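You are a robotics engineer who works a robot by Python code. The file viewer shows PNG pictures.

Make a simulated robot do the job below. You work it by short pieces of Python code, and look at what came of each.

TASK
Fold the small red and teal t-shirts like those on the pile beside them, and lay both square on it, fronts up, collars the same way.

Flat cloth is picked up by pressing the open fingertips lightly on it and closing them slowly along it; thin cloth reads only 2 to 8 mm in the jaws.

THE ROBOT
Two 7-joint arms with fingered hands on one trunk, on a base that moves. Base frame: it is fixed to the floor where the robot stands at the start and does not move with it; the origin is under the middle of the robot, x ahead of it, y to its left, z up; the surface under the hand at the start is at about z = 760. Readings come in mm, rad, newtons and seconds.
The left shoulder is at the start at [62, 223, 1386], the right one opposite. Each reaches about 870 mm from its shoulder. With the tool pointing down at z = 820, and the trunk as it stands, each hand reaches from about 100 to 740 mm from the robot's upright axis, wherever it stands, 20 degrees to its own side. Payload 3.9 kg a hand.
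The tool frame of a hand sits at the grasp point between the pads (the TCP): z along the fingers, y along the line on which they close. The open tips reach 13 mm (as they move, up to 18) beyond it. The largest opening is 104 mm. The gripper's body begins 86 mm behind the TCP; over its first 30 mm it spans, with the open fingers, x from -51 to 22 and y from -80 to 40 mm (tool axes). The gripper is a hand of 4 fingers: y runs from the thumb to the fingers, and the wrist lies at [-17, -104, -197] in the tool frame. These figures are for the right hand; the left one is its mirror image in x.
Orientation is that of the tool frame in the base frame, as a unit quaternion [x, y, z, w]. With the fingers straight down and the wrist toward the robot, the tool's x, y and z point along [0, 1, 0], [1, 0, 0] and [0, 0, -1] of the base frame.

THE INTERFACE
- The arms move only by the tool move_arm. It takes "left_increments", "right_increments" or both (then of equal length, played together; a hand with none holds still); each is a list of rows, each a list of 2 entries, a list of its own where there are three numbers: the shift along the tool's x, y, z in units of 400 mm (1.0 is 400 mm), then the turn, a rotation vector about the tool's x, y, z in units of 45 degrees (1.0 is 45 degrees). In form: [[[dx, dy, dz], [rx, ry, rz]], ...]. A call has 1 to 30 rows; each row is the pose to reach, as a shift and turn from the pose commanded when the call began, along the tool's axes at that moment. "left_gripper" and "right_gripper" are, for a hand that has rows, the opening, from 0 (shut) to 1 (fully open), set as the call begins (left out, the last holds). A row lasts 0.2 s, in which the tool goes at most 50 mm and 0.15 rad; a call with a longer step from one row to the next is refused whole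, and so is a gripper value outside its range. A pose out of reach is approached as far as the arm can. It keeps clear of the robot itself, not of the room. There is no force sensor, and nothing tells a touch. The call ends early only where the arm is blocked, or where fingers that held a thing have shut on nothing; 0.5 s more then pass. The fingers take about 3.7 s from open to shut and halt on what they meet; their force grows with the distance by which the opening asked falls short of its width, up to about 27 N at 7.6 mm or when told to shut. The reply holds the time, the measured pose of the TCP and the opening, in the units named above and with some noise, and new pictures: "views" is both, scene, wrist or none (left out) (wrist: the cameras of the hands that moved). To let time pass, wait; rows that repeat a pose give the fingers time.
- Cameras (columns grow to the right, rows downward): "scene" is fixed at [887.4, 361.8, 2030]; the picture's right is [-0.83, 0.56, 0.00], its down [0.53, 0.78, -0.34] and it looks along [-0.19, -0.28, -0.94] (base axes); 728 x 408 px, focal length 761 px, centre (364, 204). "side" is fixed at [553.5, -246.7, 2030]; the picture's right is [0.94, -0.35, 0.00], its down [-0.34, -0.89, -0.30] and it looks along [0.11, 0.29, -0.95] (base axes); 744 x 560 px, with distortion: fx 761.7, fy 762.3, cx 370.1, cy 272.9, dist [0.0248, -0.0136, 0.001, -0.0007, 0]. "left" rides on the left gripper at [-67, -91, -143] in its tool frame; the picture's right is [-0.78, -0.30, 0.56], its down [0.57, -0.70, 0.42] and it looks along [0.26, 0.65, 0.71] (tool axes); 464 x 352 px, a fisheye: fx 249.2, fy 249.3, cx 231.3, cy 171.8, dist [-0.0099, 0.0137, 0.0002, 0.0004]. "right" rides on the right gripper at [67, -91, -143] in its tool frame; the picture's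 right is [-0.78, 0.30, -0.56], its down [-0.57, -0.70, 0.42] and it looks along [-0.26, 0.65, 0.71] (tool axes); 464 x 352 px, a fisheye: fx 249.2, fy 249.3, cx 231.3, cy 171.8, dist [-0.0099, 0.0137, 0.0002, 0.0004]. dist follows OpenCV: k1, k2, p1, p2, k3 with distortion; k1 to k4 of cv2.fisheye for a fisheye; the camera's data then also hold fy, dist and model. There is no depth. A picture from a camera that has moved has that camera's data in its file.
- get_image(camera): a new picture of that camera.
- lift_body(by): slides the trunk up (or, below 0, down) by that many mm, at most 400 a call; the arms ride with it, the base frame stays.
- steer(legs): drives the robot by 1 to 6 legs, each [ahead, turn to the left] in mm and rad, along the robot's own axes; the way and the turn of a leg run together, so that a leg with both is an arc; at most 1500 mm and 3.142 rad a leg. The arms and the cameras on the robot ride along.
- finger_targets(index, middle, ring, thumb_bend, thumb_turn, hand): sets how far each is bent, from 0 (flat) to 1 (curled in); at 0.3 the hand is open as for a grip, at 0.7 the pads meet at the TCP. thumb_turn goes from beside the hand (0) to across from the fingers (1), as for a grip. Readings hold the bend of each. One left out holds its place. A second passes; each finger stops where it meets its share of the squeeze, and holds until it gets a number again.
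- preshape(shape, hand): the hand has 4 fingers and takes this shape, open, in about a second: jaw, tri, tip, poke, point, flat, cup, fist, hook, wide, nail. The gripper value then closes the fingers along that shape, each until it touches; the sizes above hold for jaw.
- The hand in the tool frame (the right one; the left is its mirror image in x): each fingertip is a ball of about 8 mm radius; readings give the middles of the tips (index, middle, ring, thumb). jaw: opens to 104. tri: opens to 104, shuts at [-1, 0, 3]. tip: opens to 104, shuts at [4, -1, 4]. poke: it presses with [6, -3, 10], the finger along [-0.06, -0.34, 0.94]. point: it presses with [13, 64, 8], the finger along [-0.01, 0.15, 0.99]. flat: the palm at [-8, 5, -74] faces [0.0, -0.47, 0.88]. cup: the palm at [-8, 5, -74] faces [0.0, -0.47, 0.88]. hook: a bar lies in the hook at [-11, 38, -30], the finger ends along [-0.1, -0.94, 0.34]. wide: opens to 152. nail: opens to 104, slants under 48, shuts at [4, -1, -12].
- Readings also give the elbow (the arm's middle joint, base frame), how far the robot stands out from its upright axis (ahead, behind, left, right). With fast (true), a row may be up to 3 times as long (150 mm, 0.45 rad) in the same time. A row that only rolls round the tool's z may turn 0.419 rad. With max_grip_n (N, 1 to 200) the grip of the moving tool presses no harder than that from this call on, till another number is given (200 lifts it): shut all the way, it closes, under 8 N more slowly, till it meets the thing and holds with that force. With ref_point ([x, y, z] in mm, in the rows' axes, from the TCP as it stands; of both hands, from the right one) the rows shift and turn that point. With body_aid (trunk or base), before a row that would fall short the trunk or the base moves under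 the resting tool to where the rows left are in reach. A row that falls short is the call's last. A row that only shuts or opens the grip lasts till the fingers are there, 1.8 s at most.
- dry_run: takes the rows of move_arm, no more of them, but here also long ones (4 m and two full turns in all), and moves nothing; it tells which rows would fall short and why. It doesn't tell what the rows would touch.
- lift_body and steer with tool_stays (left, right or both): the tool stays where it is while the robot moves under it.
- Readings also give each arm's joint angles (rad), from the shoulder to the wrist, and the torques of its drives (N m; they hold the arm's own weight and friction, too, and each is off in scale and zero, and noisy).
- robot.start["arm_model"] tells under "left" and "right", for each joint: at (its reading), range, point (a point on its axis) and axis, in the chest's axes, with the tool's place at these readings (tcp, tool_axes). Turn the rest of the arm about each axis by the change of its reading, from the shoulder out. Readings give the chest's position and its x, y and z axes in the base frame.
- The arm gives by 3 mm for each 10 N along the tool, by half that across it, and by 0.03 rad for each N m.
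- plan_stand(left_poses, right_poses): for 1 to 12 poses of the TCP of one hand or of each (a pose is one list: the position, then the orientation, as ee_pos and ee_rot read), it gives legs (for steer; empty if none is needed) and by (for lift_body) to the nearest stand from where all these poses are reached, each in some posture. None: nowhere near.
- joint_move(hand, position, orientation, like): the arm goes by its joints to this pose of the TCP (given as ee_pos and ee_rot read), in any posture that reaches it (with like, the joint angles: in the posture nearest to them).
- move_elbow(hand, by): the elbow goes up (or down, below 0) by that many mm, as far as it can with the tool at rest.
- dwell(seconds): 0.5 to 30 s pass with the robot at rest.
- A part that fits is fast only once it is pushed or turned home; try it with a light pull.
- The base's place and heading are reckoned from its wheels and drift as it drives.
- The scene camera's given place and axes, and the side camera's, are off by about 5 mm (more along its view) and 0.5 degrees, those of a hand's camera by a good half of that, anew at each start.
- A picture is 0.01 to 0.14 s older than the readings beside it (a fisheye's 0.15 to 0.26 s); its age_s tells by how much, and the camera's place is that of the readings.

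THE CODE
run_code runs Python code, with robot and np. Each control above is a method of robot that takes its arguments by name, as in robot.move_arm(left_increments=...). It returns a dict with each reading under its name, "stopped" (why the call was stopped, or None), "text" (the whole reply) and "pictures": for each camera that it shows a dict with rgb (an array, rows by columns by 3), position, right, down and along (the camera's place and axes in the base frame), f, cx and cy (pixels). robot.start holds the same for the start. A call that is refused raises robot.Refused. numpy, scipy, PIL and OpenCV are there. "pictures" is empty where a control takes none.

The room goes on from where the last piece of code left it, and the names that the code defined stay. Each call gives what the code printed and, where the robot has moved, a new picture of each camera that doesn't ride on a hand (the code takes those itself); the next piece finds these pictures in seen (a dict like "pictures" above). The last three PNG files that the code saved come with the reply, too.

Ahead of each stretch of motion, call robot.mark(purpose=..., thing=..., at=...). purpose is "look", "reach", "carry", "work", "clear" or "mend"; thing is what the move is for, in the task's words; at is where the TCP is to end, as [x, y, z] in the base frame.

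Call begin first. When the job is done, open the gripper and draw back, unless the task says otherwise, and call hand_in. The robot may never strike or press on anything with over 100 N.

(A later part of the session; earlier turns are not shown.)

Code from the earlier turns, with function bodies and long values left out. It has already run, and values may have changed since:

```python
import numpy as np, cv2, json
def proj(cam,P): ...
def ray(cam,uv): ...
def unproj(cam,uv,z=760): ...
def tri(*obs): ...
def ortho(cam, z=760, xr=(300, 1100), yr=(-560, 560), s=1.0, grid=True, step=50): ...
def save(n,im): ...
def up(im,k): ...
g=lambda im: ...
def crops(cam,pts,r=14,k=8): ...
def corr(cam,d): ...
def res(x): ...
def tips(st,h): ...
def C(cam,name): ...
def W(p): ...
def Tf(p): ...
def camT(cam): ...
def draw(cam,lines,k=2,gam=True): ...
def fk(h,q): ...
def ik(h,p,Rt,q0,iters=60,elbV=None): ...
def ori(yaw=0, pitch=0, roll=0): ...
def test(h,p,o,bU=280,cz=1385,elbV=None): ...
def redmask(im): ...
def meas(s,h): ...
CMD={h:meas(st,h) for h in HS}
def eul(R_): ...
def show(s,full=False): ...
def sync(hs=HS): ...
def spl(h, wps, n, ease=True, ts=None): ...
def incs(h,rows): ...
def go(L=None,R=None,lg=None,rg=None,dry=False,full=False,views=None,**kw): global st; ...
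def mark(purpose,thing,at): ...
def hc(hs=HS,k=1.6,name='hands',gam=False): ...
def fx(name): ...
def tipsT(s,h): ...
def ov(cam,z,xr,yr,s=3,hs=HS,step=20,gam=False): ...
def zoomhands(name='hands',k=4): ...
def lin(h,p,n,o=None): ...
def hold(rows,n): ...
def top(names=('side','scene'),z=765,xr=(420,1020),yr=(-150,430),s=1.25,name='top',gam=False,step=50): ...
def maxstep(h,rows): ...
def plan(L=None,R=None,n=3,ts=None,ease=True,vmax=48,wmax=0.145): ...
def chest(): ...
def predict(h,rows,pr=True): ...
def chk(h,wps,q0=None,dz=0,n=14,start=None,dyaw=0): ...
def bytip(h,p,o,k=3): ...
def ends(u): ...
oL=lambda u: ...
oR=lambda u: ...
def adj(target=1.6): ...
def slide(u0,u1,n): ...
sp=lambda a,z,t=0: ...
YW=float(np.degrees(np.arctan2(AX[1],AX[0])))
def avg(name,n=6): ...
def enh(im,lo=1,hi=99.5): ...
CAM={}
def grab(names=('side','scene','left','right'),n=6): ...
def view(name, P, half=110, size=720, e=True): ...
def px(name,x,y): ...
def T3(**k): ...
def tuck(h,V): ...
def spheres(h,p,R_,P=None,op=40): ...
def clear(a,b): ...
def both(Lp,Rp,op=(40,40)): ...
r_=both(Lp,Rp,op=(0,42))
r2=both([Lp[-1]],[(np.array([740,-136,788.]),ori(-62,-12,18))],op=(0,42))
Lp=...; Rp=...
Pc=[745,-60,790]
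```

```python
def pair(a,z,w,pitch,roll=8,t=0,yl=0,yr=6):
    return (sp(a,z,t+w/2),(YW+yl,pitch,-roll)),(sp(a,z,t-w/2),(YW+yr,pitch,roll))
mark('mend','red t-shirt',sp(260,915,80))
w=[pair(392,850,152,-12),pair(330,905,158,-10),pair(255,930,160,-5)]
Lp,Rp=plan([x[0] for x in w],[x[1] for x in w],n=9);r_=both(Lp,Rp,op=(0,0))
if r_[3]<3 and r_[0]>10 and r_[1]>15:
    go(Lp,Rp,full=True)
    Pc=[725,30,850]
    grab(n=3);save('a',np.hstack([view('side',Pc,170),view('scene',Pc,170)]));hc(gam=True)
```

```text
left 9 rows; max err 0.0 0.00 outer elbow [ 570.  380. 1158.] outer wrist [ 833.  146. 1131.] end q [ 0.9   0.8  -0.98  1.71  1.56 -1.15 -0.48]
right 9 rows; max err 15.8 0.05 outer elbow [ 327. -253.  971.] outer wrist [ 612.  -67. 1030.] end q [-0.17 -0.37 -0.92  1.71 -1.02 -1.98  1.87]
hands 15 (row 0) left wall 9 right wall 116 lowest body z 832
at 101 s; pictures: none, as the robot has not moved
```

```python
st=robot.move_elbow(hand='left',by=-35);show(st)
w=[pair(388,850,150,-12,yr=10),pair(345,885,156,-12,yr=15),pair(300,902,160,-10,yr=20)]
Lp,Rp=plan([x[0] for x in w],[x[1] for x in w],n=8);r_=both(Lp,Rp,op=(0,0))
if r_[3]<3 and r_[0]>10 and r_[1]>15:
    go(Lp,Rp,full=True)
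    Pc=[730,10,840]
    grab(n=3);save('a',np.hstack([view('side',Pc,160),view('scene',Pc,160)]));hc(gam=True)
```

```text
t 102.2 stopped None chest z 1259.4
left [ 820.3 -110.3  817. ] [-83.4  -7.9  -8.2] d [ 0.3 -0.3 -1. ] open 0.0 elb [ 584.  184. 1095.] bend [0.7, 0.71, 0.72, 0.7, 1.0]
right [ 679.5 -130.9  816.7] [-76.1  -7.6  10. ] d [-0.5 -0.9 -1.3] open 0.0 elb [ 327. -257.  971.] bend [0.7, 0.71, 0.72, 0.7, 1.0]
left 8 rows; max err 0.0 0.00 outer elbow [ 568.  305. 1091.] outer wrist [ 842.   84. 1110.] end q [ 0.78  0.46 -0.8   1.55  1.21 -1.38 -0.46]
right 8 rows; max err 0.1 0.00 outer elbow [ 327. -254.  971.] outer wrist [ 612.  -67. 1028.] end q [-0.09 -0.09 -0.91  1.97 -0.67 -1.98  1.76]
hands 15 (row 0) left wall 84 right wall 115 lowest body z 831
t 104.4 stopped None chest z 1260.1
left [808.3   9.4 900.1] [-81.9  -9.7  -8.1] d [ 0.1  0.8 -1.9] open 0.0 elb [ 566.  305. 1089.] bend [0.7, 0.71, 0.72, 0.7, 1.0]
   tips [[-7.0, 2.8, 4.2], [11.4, 3.0, 4.9], [29.2, 0.4, 0.3], [1.9, -11.4, 4.5]] tq [17.54, 1.75, 7.38, 5.0, -0.46, 0.43, -0.04] q [0.771, 0.459, -0.791, 1.545, 1.213, -1.381, -0.471]
right [649.5 -14.2 901.3] [-62.2  -9.7   8. ] d [-0.5  0.1 -0.7] open 0.0 elb [ 344. -186.  972.] bend [0.7, 0.71, 0.72, 0.7, 1.0]
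   tips [[6.9, 6.0, 4.2], [-11.3, 3.7, 5.0], [-29.1, 0.1, 0.7], [-0.7, -7.9, 3.6]] tq [4.07, -8.37, -0.74, 7.56, -1.37, -0.12, -0.11] q [-0.051, -0.045, -0.937, 1.97, -0.613, -2.012, 1.819]
at 105 s; pictures: scene, side, a.png, hands.png
```

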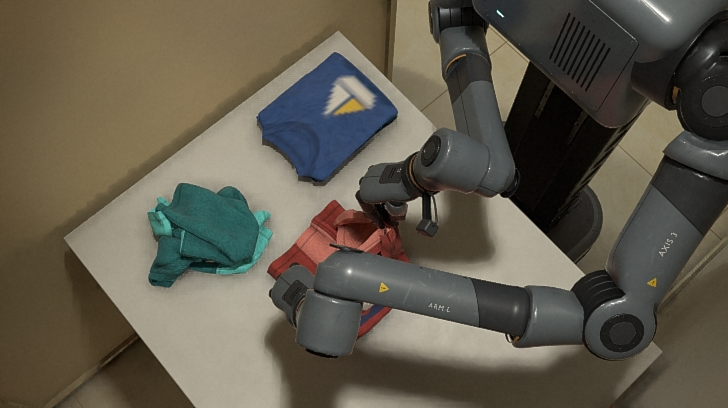

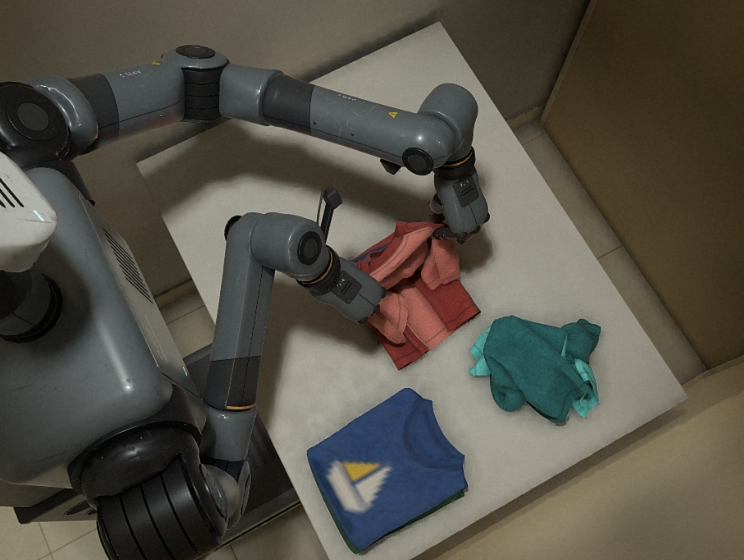

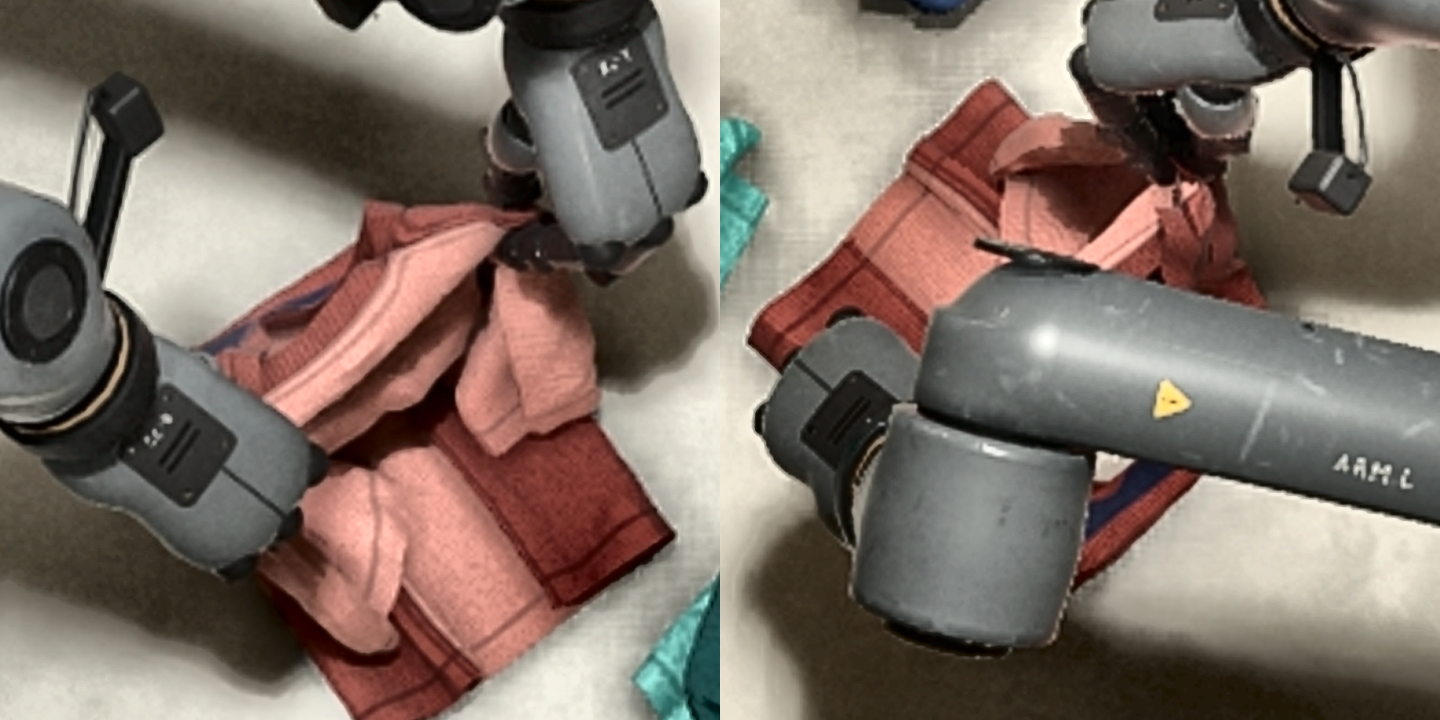

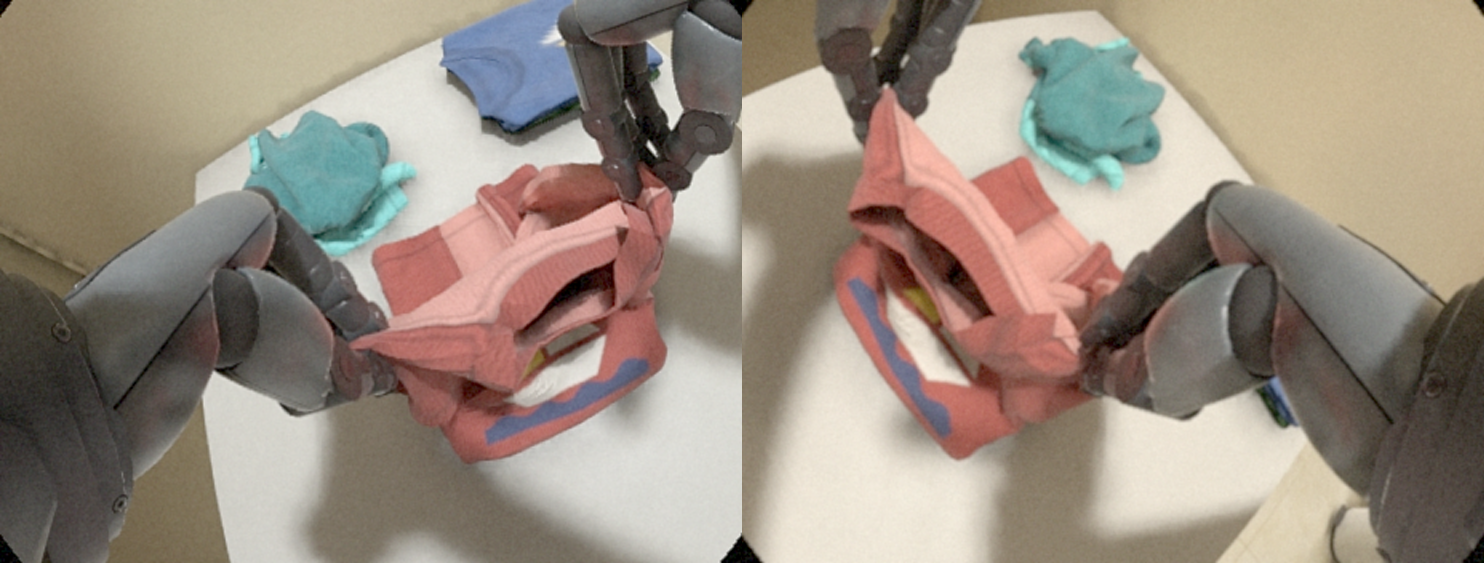

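```python
print(st['trunk travel left (down, up)'])
for h,sg in(('left',1),('right',-1)):
    s0=np.r_[CMD[h][0]+[0,0,220],eul(CMD[h][1])]
    mid=([860,110,1170],(-45,0,-4)) if h=='left' else ([735,-15,1170],(-35,0,4))
    chk(h,[mid,([930,100+sg*100,1190],(0,5,0)),([960,100+sg*100,1140],(0,10,0)),([800,100+sg*100,980],(0,15,0)),([555,100+sg*100,795],(0,30,0))],dz=220,start=s0)
```

```text
[-712.0, 228.0]
left [860, 110, 1170] (-45, 0, -4) err 0/0 0.00 q [ 0.54  0.67 -0.56  1.82  0.96 -1.2   0.  ] elb [ 508.  377. 1296.] wr [ 808.  205. 1365.]
left [930, 200, 1190] (0, 5, 0) err 0/0 0.00 q [ 0.51  0.6  -0.51  1.73  0.34 -1.25  0.69] elb [ 505.  362. 1282.] wr [ 809.  217. 1377.]
left [960, 200, 1140] (0, 10, 0) err 0/0 0.00 q [ 0.49  0.55 -0.56  1.55  0.22 -1.02  0.72] elb [ 503.  347. 1271.] wr [ 823.  217. 1316.]
left [800, 200, 980] (0, 15, 0) err 0/0 0.00 q [-0.09  0.47 -0.59  1.65 -0.41 -0.63  1.01] elb [ 334.  341. 1215.] wr [ 648.  217. 1143.]
left [555, 200, 795] (0, 30, 0) err 0/0 0.00 q [-0.49 -0.34  0.3   0.97 -0.72  0.75  0.19] elb [ 242.  128. 1221.] wr [366. 217. 913.]
right [735, -15, 1170] (-35, 0, 4) err 0/0 0.00 q [ 0.2   0.   -0.83  1.92 -0.52 -1.9   1.33] elb [ 421. -198. 1201.] wr [ 632.   20. 1365.]
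right [930, 0, 1190] (0, 5, 0) err 0/0 0.00 q [ 0.66  0.11 -0.61  1.48 -0.03 -1.38  0.81] elb [ 545. -214. 1265.] wr [ 809.  -17. 1377.]
right [960, 0, 1140] (0, 10, 0) err 0/0 0.00 q [ 0.65  0.11 -0.67  1.3  -0.12 -1.14  0.9 ] elb [ 542. -213. 1262.] wr [ 823.  -17. 1315.]
right [800, 0, 980] (0, 15, 0) err 0/0 0.00 q [ 0.14  0.2  -0.91  1.42 -0.66 -0.92  1.31] elb [ 404. -254. 1197.] wr [ 648.  -17. 1143.]
right [555, 0, 795] (0, 30, 0) err 0/0 0.00 q [-0.07  0.07 -1.32  0.62 -1.6  -1.14  2.56] elb [ 329. -215. 1190.] wr [366. -17. 913.]
at 105 s; pictures: none, as the robot has not moved
```

```python
mark('mend','red t-shirt',[808,9,1120])
st=robot.lift_body(by=220);sync();show(st)
st=robot.move_elbow(hand='left',by=-25);show(st)
Lp,Rp=plan([([835,60,1165],(-62,-4,-5)),([880,150,1185],(-25,0,-2)),([900,188,1190],(0,3,0))],[([690,-25,1165],(-45,-4,5)),([800,-10,1185],(-18,0,2)),([900,8,1190],(0,3,0))],n=14,ts=[0.28,0.68,1])
print([round(np.linalg.norm(a[0]-b[0])) for a,b in zip(Lp,Rp)])
r_=both(Lp,Rp,op=(0,0))
hc(gam=True)
```

```text
t 107.9 stopped None chest z 1480.0
left [ 809.4    8.3 1119.8] [-81.9  -9.7  -8.2] d [0. 0. 0.] open 0.0 elb [ 567.  302. 1309.] bend [0.7, 0.71, 0.72, 0.7, 1.0]
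right [ 650.2  -14.3 1119.8] [-62.2  -9.7   7.9] d [0. 0. 0.] open 0.0 elb [ 344. -186. 1192.] bend [0.7, 0.71, 0.72, 0.7, 1.0]
t 109.0 stopped None chest z 1479.9
left [ 809.     8.7 1120. ] [-81.9  -9.7  -8.1] d [-0.5  0.4  0.2] open 0.0 elb [ 552.  279. 1284.] bend [0.7, 0.71, 0.72, 0.7, 1.0]
right [ 650.3  -14.5 1120.4] [-61.8  -9.7   7.9] d [ 0.1 -0.1  0.6] open 0.0 elb [ 345. -187. 1192.] bend [0.7, 0.71, 0.72, 0.7, 1.0]
[161, 163, 165, 167, 170, 172, 175, 177, 179, 179, 179, 180, 180, 180]
left 14 rows; max err 0.0 0.00 outer elbow [ 492.  341. 1260.] outer wrist [ 792.  216. 1381.] end q [ 0.42  0.44 -0.4   1.81  0.23 -1.38  0.58]
right 14 rows; max err 0.0 0.00 outer elbow [ 520. -197. 1246.] outer wrist [ 785.   -9. 1381.] end q [ 0.58  0.04 -0.58  1.55 -0.11 -1.46  0.76]
hands -2 (row 13) left wall 48 right wall 172 lowest body z 1128
at 109 s; pictures: scene, side, hands.png
```

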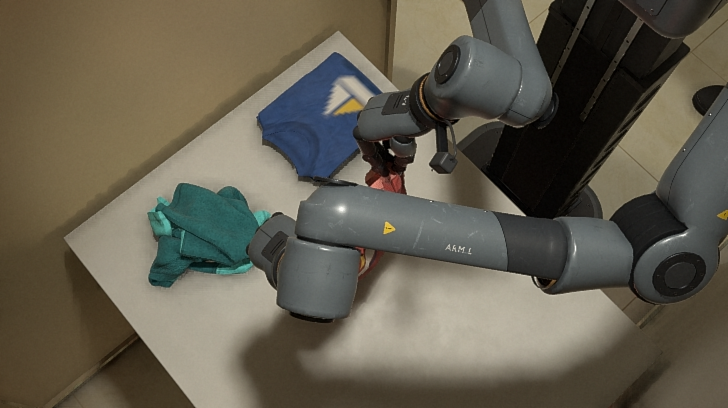

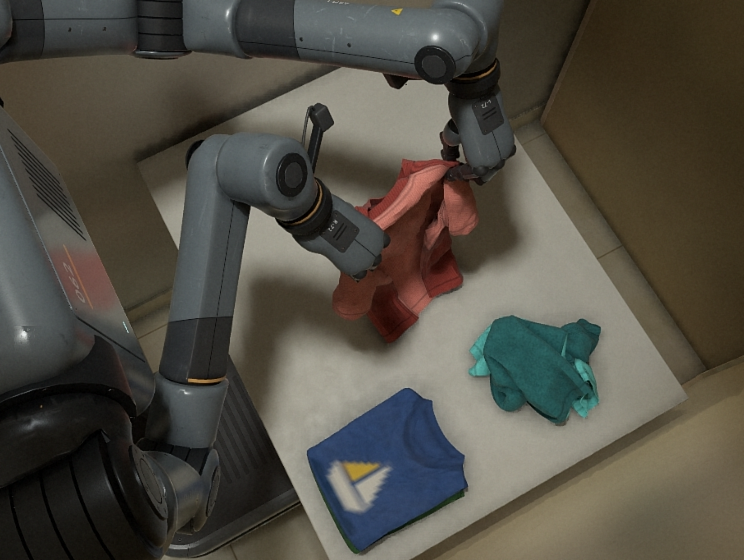

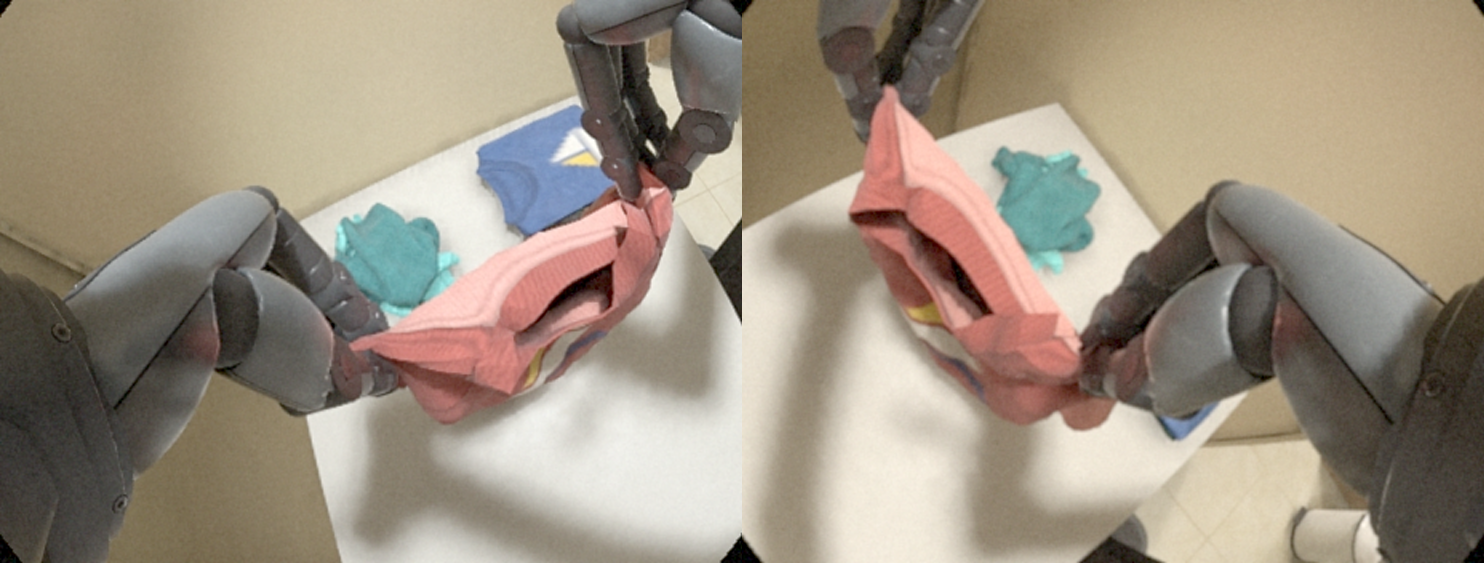

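```python
mark('mend','red t-shirt',[900,186,1190])
Lp,Rp=plan([([835,60,1168],(-62,-4,-8)),([880,148,1187],(-25,0,-8)),([900,186,1190],(0,3,-8))],[([690,-25,1168],(-45,-4,8)),([800,-8,1187],(-18,0,8)),([900,10,1190],(0,3,8))],n=14,ts=[0.28,0.68,1])
r_=both(Lp,Rp,op=(0,0))
if r_[3]<3 and r_[0]>10 and r_[1]>15:
    go(Lp,Rp,full=True)
    hc(gam=True)
```

```text
left 14 rows; max err 0.0 0.00 outer elbow [ 493.  340. 1261.] outer wrist [ 794.  236. 1379.] end q [ 0.38  0.44 -0.33  1.83  0.34 -1.33  0.57]
right 14 rows; max err 0.0 0.00 outer elbow [ 514. -215. 1241.] outer wrist [ 786.  -34. 1377.] end q [ 0.55  0.09 -0.56  1.62  0.   -1.39  0.81]
hands 35 (row 13) left wall 49 right wall 154 lowest body z 1127
t 112.8 stopped None chest z 1479.4
left [ 898.9  186.6 1191.8] [ 0.   2.8 -7.7] d [-1.1  0.6  1.8] open 0.0 elb [ 478.  330. 1246.] bend [0.7, 0.71, 0.72, 0.7, 1.0]
   tips [[-7.0, 2.8, 4.2], [11.0, 3.8, 4.8], [29.2, 0.4, 0.3], [2.5, -10.0, 3.8]] tq [14.93, 4.13, 5.0, 6.82, -0.94, 0.84, 0.0] q [0.386, 0.443, -0.326, 1.833, 0.34, -1.335, 0.571]
right [ 899.7   11.5 1191.7] [0.  3.1 8.1] d [-0.3  1.5  1.7] open 0.0 elb [ 537. -246. 1259.] bend [0.7, 0.7, 0.72, 0.7, 1.0]
   tips [[6.7, 5.5, 3.5], [-10.3, 3.5, 5.8], [-29.1, 0.1, 0.7], [-2.2, -8.5, 3.4]] tq [11.71, -1.09, 7.45, 6.87, -1.52, 0.78, 0.02] q [0.609, 0.223, -0.672, 1.646, 0.115, -1.382, 0.934]
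at 113 s; pictures: scene, side, hands.png
```

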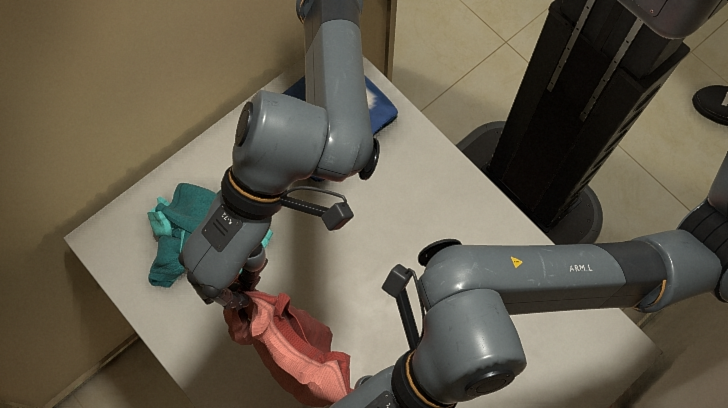

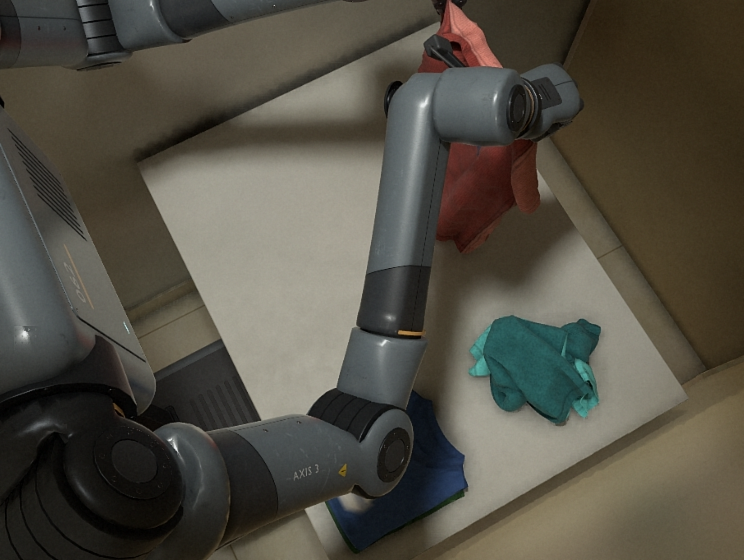

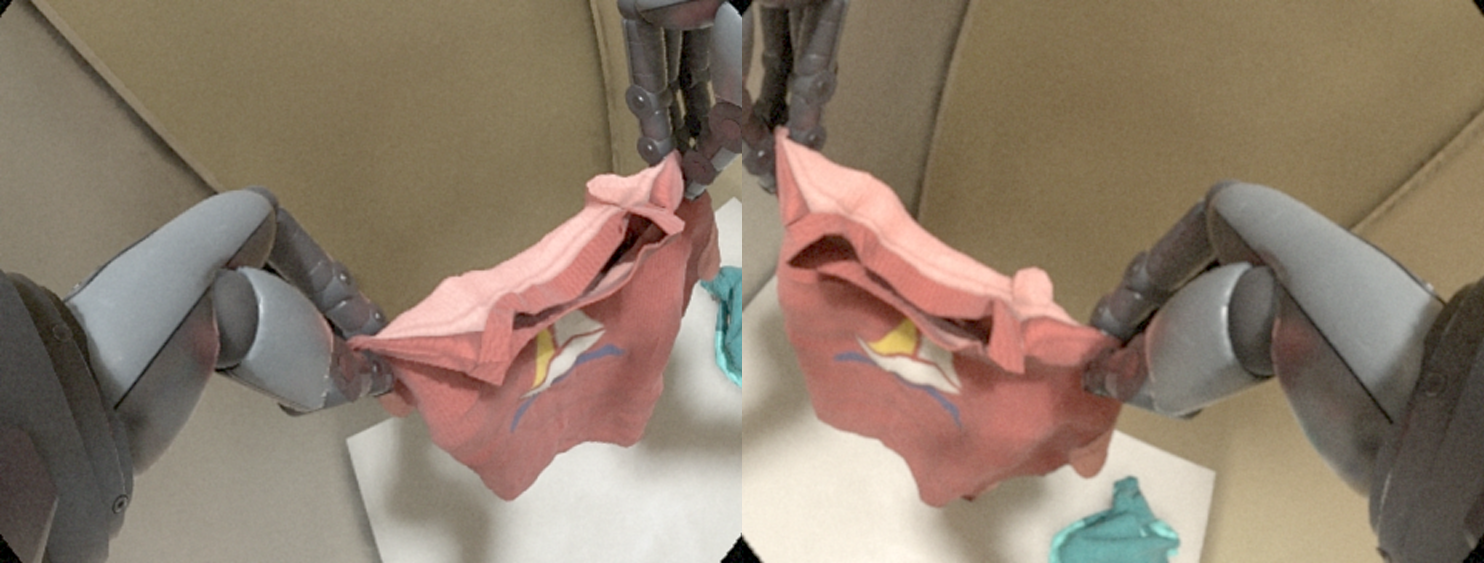

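```python
def two(U,z,w,pitch,roll=8,c=100,yaw=0):
    n_=np.array([-np.sin(np.radians(yaw)),np.cos(np.radians(yaw))])
    return (np.r_[np.array([U,c])+n_*w/2,z],(yaw,pitch,-roll)),(np.r_[np.array([U,c])-n_*w/2,z],(yaw,pitch,roll))
def plan2(w,**k): return plan([x[0] for x in w],[x[1] for x in w],**k)
mark('mend','red t-shirt',[555,190,795])
Lp,Rp=plan2([two(995,1195,180,5)],n=4);both(Lp,Rp,op=(0,0));go(Lp,Rp)
Lp,Rp=plan2([two(935,1145,180,8),two(790,1000,180,10),two(640,850,180,6),two(552,792,180,0)],n=18)
r_=both(Lp,Rp,op=(0,0))
if r_[3]<3 and r_[0]>10 and r_[1]>15 and r_[2]>15:
    go(Lp,Rp);hc(gam=True);top(xr=(450,1050),yr=(-200,380),s=1.25,gam=True)
```

```text
left 4 rows; max err 0.0 0.00 outer elbow [ 487.  327. 1250.] outer wrist [ 874.  234. 1377.] end q [ 0.65  0.4  -0.34  1.42  0.4  -1.16  0.5 ]
right 4 rows; max err 0.0 0.00 outer elbow [ 544. -244. 1264.] outer wrist [ 861.  -34. 1377.] end q [ 0.85  0.17 -0.63  1.23  0.21 -1.17  0.87]
hands 36 (row 0) left wall 62 right wall 125 lowest body z 1184
t 114.6 stopped None chest z 1479.8
left [ 993.6  189.7 1197.1] [ 0.2  5.  -8. ] d [-1.4 -0.3  2.1] open 0.0 elb [ 544.  306. 1285.] bend [0.7, 0.71, 0.72, 0.7, 1.0]
right [ 993.6   12.2 1196.4] [0.4 4.8 8.3] d [-1.4  2.2  1.4] open 0.0 elb [ 592. -228. 1315.] bend [0.7, 0.7, 0.72, 0.7, 1.0]
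left 18 rows; max err 0.0 0.00 outer elbow [ 417.  324. 1219.] outer wrist [ 808.  234. 1324.] end q [-0.56  0.15 -0.39  1.39 -0.35 -0.18  0.6 ]
right 18 rows; max err 0.0 0.00 outer elbow [ 394. -288. 1201.] outer wrist [ 808.  -34. 1324.] end q [-0.14  0.25 -1.17  1.13 -0.97 -0.69  1.93]
hands 39 (row 2) left wall 65 right wall 81 lowest body z 805
t 118.8 stopped None chest z 1479.8
left [551.3 191.4 793.3] [-0.2 -0.2 -7.9] d [-0.7  1.4  1.3] open 0.0 elb [ 197.  244. 1224.] bend [0.7, 0.71, 0.72, 0.7, 1.0]
right [550.8  10.3 793.7] [ 0.4 -0.   8.4] d [-1.2  0.3  1.7] open 0.0 elb [ 311. -272. 1195.] bend [0.7, 0.7, 0.72, 0.7, 1.0]
at 120 s; pictures: scene, side, hands.png, top.png
```

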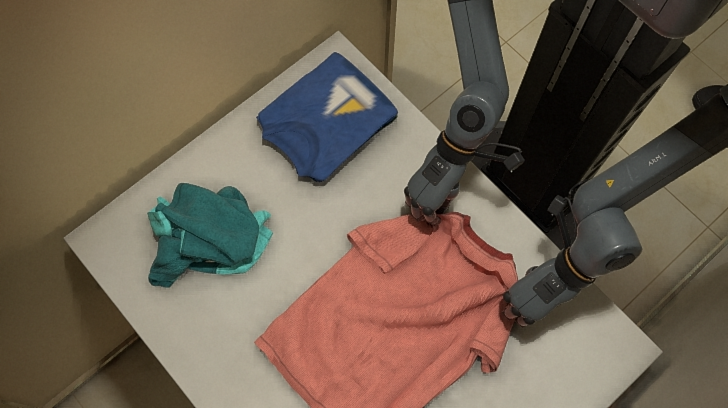

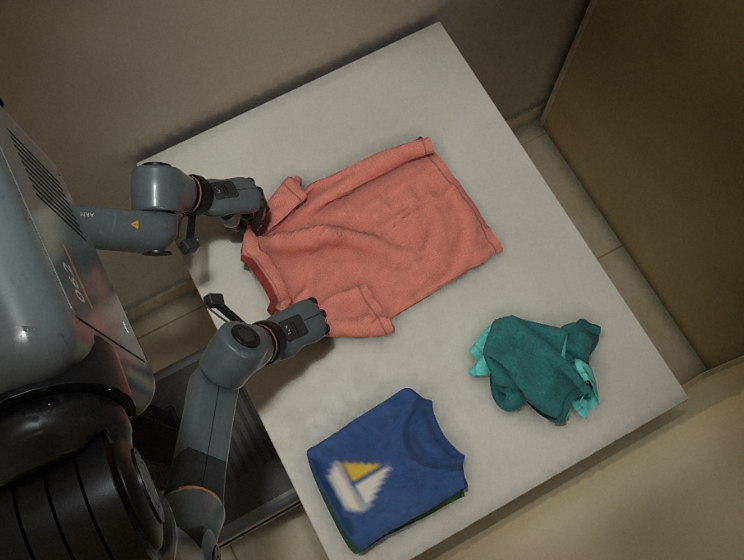

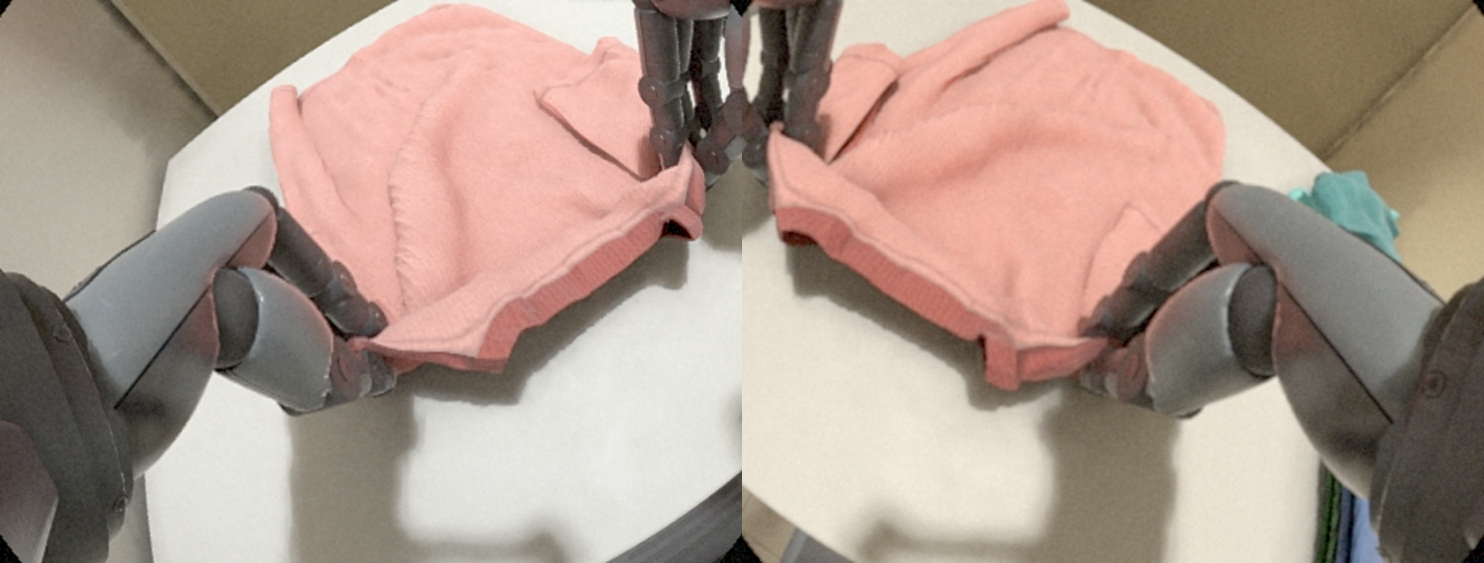

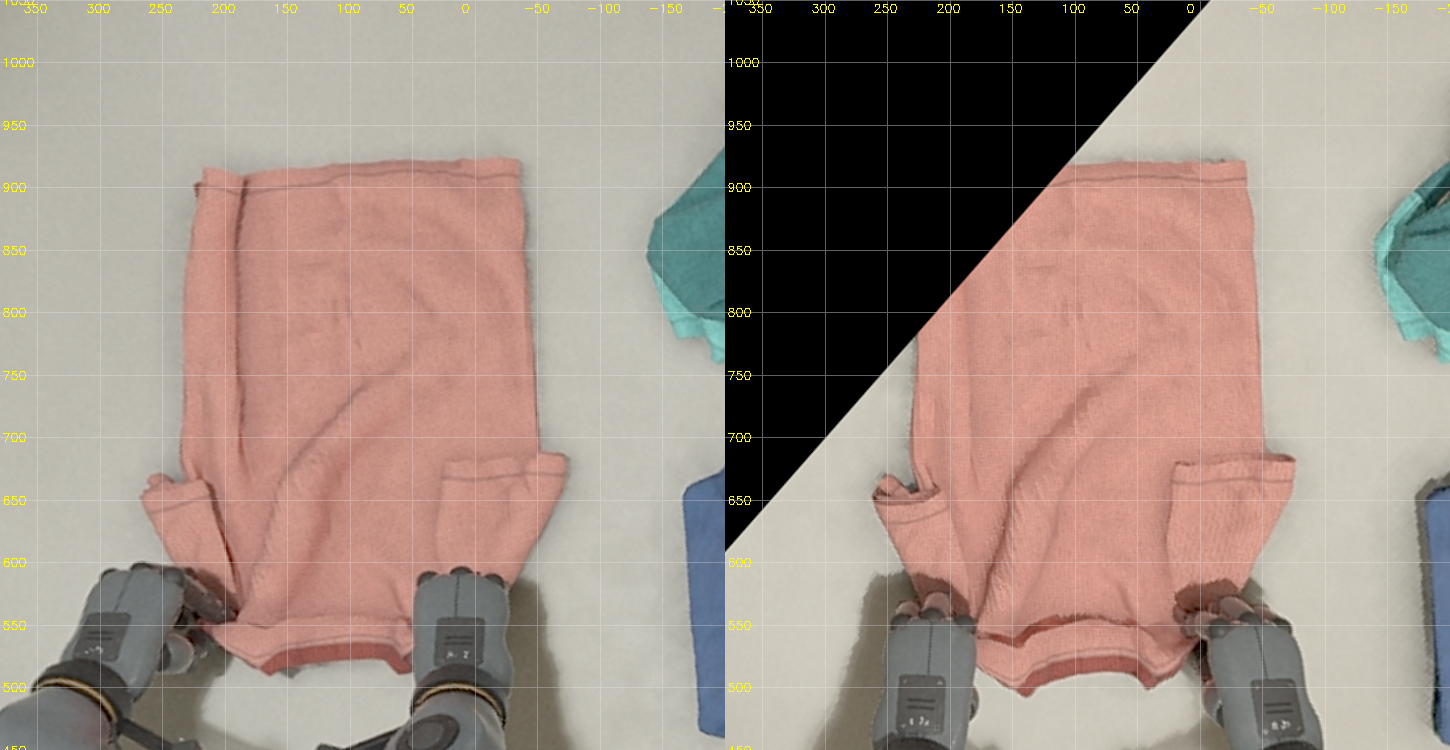

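```python
mark('clear','red t-shirt',[525,192,790])
Lp,Rp=plan2([two(540,785,184,-4),two(512,786,186,-8)],n=6);both(Lp,Rp);go(Lp,Rp,lg=0.4,rg=0.4)
mark('reach','red t-shirt',[860,235,930])
Lp,Rp=plan([([520,195,850],(0,-4,-6)),([680,215,930],(-10,0,-2)),([830,235,930],(-20,0,0))],[([520,5,850],(0,-4,6)),([680,-15,930],(10,0,2)),([830,-35,930],(20,0,0))],n=12)
r_=both(Lp,Rp)
if r_[3]<3 and r_[0]>10 and r_[1]>15 and r_[2]>15:
    go(Lp,Rp);grab(n=4);hc(gam=True)
    save('top',np.hstack([enh(ortho(CAM[c],z=768,xr=(470,970),yr=(-130,320),s=1.7,grid=False)) for c in('side','scene')]))
```

```text
left 6 rows; max err 0.0 0.00 outer elbow [ 188.  267. 1231.] outer wrist [435. 237. 991.] end q [-0.59  0.24 -0.47  1.46 -0.24 -0.33  0.6 ]
right 6 rows; max err 0.0 0.00 outer elbow [ 295. -274. 1197.] outer wrist [435. -37. 991.] end q [-0.19  0.27 -1.18  1.22 -0.77 -0.7   1.75]
hands 40 (row 0) left wall 122 right wall 95 lowest body z 792
t 121.6 stopped None chest z 1479.8
left [512.2 194.  787.1] [-0.1 -7.9 -7.7] d [0.2 1.  1.1] open 41.8 elb [ 187.  266. 1232.] bend [0.54, 0.54, 0.54, 0.54, 1.0]
right [510.5   6.9 786.9] [ 0.5 -8.1  8. ] d [-1.5 -0.1  0.9] open 40.7 elb [ 293. -274. 1198.] bend [0.54, 0.54, 0.54, 0.55, 1.0]
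left 12 rows; max err 0.0 0.00 outer elbow [ 376.  370. 1232.] outer wrist [ 738.  287. 1127.] end q [ 0.2   0.6  -0.64  1.43  0.48 -0.64  0.23]
right 12 rows; max err 0.0 0.00 outer elbow [ 362. -316. 1205.] outer wrist [ 738.  -86. 1127.] end q [ 0.42  0.39 -1.03  1.31  0.09 -0.73  0.85]
hands 39 (row 2) left wall 19 right wall 53 lowest body z 806
t 124.4 stopped None chest z 1479.5
left [830.1 235.7 931.9] [-19.8   0.1   0.1] d [0.1 0.7 1.9] open 41.8 elb [ 416.  369. 1241.] bend [0.54, 0.54, 0.54, 0.54, 1.0]
right [829.6 -33.8 931.4] [20.  -0.1 -0.1] d [-0.4  1.2  1.4] open 40.7 elb [ 486. -300. 1236.] bend [0.54, 0.54, 0.54, 0.55, 1.0]
at 124 s; pictures: scene, side, hands.png, top.png
```

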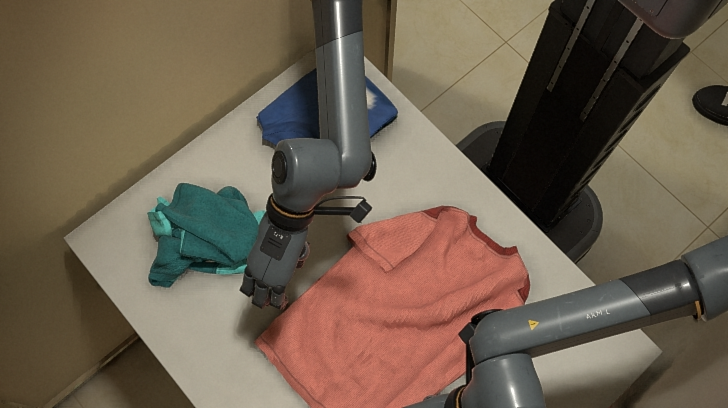

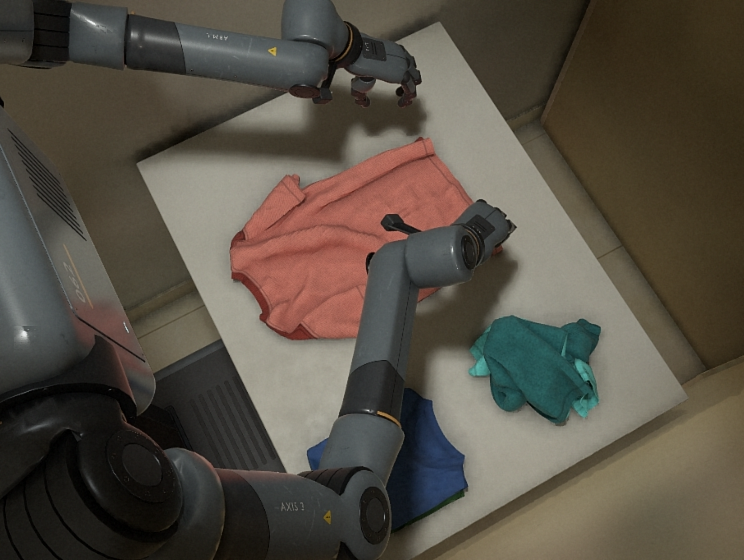

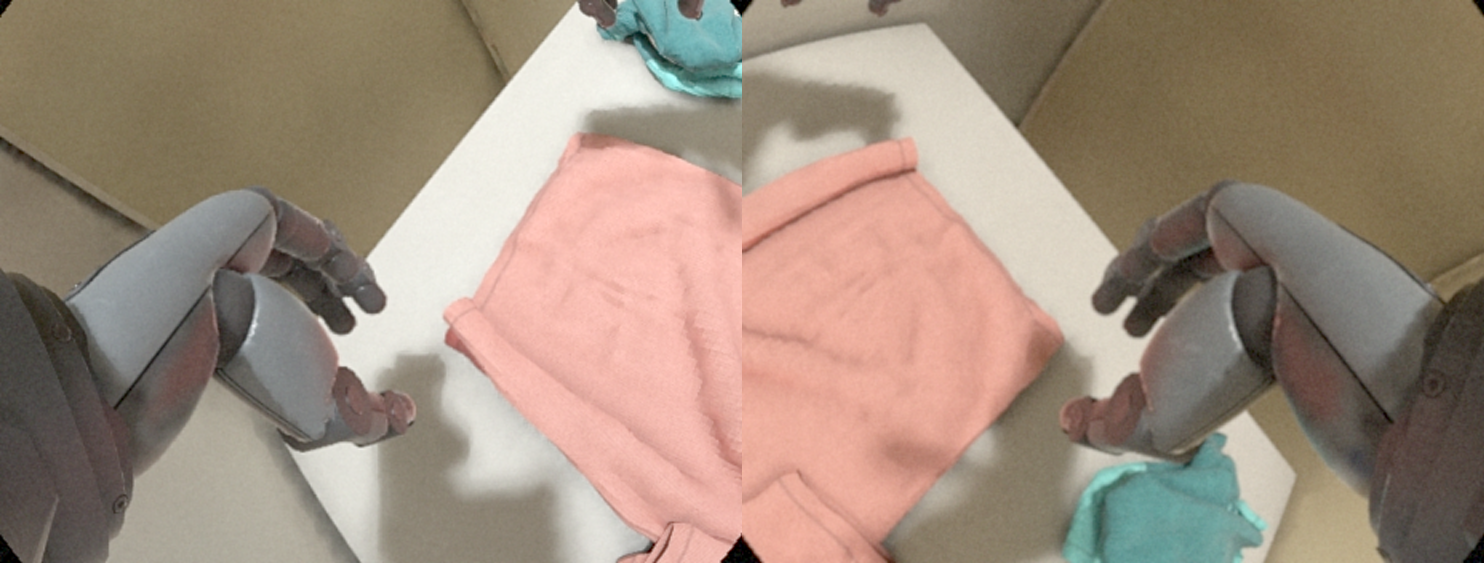

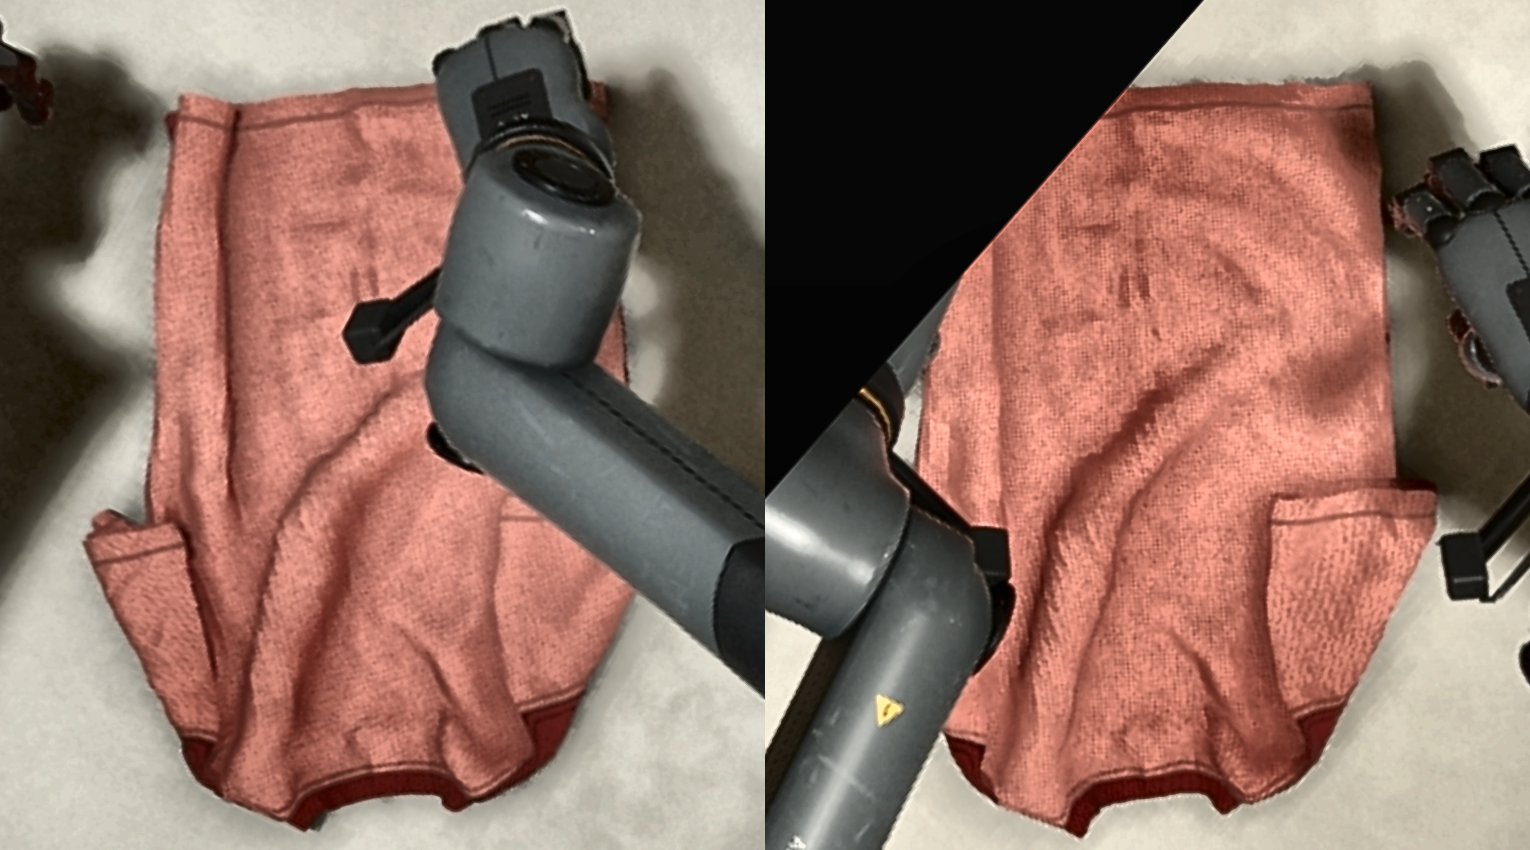

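```python
Pc=[890,205,775];a=np.hstack([view('left',Pc,70),view('right',Pc,70)]);save('a',a)
Pc=[670,225,775];b=np.hstack([view('side',Pc,80),view('scene',[880,-20,770],80)]);save('b',b)
def chk2(h,wps,dU=0,dz=0,q0=None,start=None,n=12):
    c,A=chest();c=c+[dU,0,dz];q=np.array(st[h+'_joint angles'] if q0 is None else q0)
    pr=np.r_[CMD[h][0]+[dU,0,dz],eul(CMD[h][1])] if start is None else np.array(start,float)
    for p,o in wps:
        nx=np.r_[p,(list(o)+[0,0,0])[:3]];mx=0;ev=[]
        for u in np.linspace(0,1,n)[1:]:
            v=pr+(nx-pr)*u;q,e,er,P=ik(h,A.T@(v[:3]-c),A.T@ori(*v[3:]),q);mx=max(mx,e);ev.append((P[3]@A.T+c)[1])
        P=P@A.T+c;pr=nx
        print(h,np.round(p),o,'err %.0f/%.0f'%(e,mx),'q',np.round(q,2),'elb',np.round(P[3]),'ext %.0f'%max(ev,key=abs),'wr',np.round(P[5]))
    return q
q=tuck('left',270)
chk2('left',[([920,215,820],(-45,-10)),([890,205,775],(-78,0)),([890,245,790],(-78,0)),([670,230,775],(-78,0)),([670,-45,775],(-85,0)),([670,45,795],(-85,40)),([890,235,775],(-80,0)),([890,150,795],(-80,-45))],dU=90,dz=-200,q0=q)
chk2('right',[([920,-25,820],(45,-10)),([895,-20,775],(78,0)),([670,-40,775],(78,0)),([890,-45,775],(80,0)),([890,45,795],(80,-45)),([670,235,775],(85,0)),([670,145,795],(85,40))],dU=90,dz=-200)
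```

```text
tuck left [ 396.  271. 1199.] dz -42
left [920 215 820] (-45, -10) err 0/0 q [ 0.26  0.34 -0.25  1.56  0.62 -1.3  -0.5 ] elb [ 534.  308. 1022.] ext 308 wr [ 883.  275. 1032.]
left [890 205 775] (-78, 0) err 0/0 q [ 0.28  0.41 -0.25  1.41  1.06 -1.32 -1.2 ] elb [ 538.  327. 1030.] ext 327 wr [885. 311. 972.]
left [890 245 790] (-78, 0) err 0/0 q [ 0.27  0.47 -0.2   1.42  1.12 -1.37 -1.24] elb [ 536.  345. 1038.] ext 345 wr [885. 351. 987.]
left [670 230 775] (-78, 0) err 0/0 q [-0.45  0.51 -0.16  2.1   1.01 -1.29 -1.22] elb [ 320.  355. 1042.] ext 359 wr [665. 336. 972.]
left [670 -45 775] (-85, 0) err 0/0 q [-0.23  0.14 -0.77  1.93  0.42 -1.23 -0.85] elb [378. 240. 993.] ext 347 wr [678.  61. 972.]
left [670  45 795] (-85, 40) err 0/0 q [-0.35  0.33 -0.26  1.86  1.61 -1.24 -1.63] elb [ 347.  306. 1012.] ext 306 wr [669. 252. 878.]
left [890 235 775] (-80, 0) err 0/0 q [ 0.31  0.53 -0.31  1.37  1.2  -1.29 -1.26] elb [ 544.  355. 1047.] ext 356 wr [888. 341. 972.]
left [890 150 795] (-80, -45) err 0/0 q [ 0.62  0.3  -0.83  1.25  0.57 -1.58 -0.62] elb [ 622.  268. 1062.] ext 353 wr [ 918.   89. 1008.]
right [920 -25 820] (45, -10) err 0/0 q [ 0.72  0.58 -1.13  1.55  0.76 -0.94  0.32] elb [ 644. -332. 1103.] ext -332 wr [ 883.  -85. 1032.]
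right [895 -20 775] (78, 0) err 0/0 q [ 0.75  0.62 -1.2   1.45  1.33 -0.68 -0.59] elb [ 647. -340. 1112.] ext -344 wr [ 890. -126.  972.]
right [670 -40 775] (78, 0) err 0/0 q [ 0.24  0.93 -1.26  2.13  0.55 -0.65 -0.09] elb [ 508. -434. 1094.] ext -434 wr [ 665. -146.  972.]
right [890 -45 775] (80, 0) err 0/0 q [ 0.77  0.69 -1.24  1.48  1.44 -0.66 -0.68] elb [ 648. -358. 1126.] ext -431 wr [ 888. -151.  972.]
right [890  45 795] (80, -45) err 0/0 q [ 1.16 -0.1  -1.53  0.66  1.28 -1.27 -0.34] elb [ 685. -114. 1155.] ext -347 wr [ 918.  106. 1008.]
right [670 235 775] (85, 0) err 0/0 q [ 0.75  0.13 -1.61  1.51  0.54 -0.69  0.31] elb [ 637. -205. 1066.] ext -207 wr [678. 129. 972.]
right [670 145 795] (85, 40) err 0/0 q [ 0.41  0.58 -1.52  1.64  0.29  0.24  0.16] elb [ 556. -347. 1046.] ext -347 wr [669. -62. 878.]
at 124 s; pictures: a.png, b.png
```

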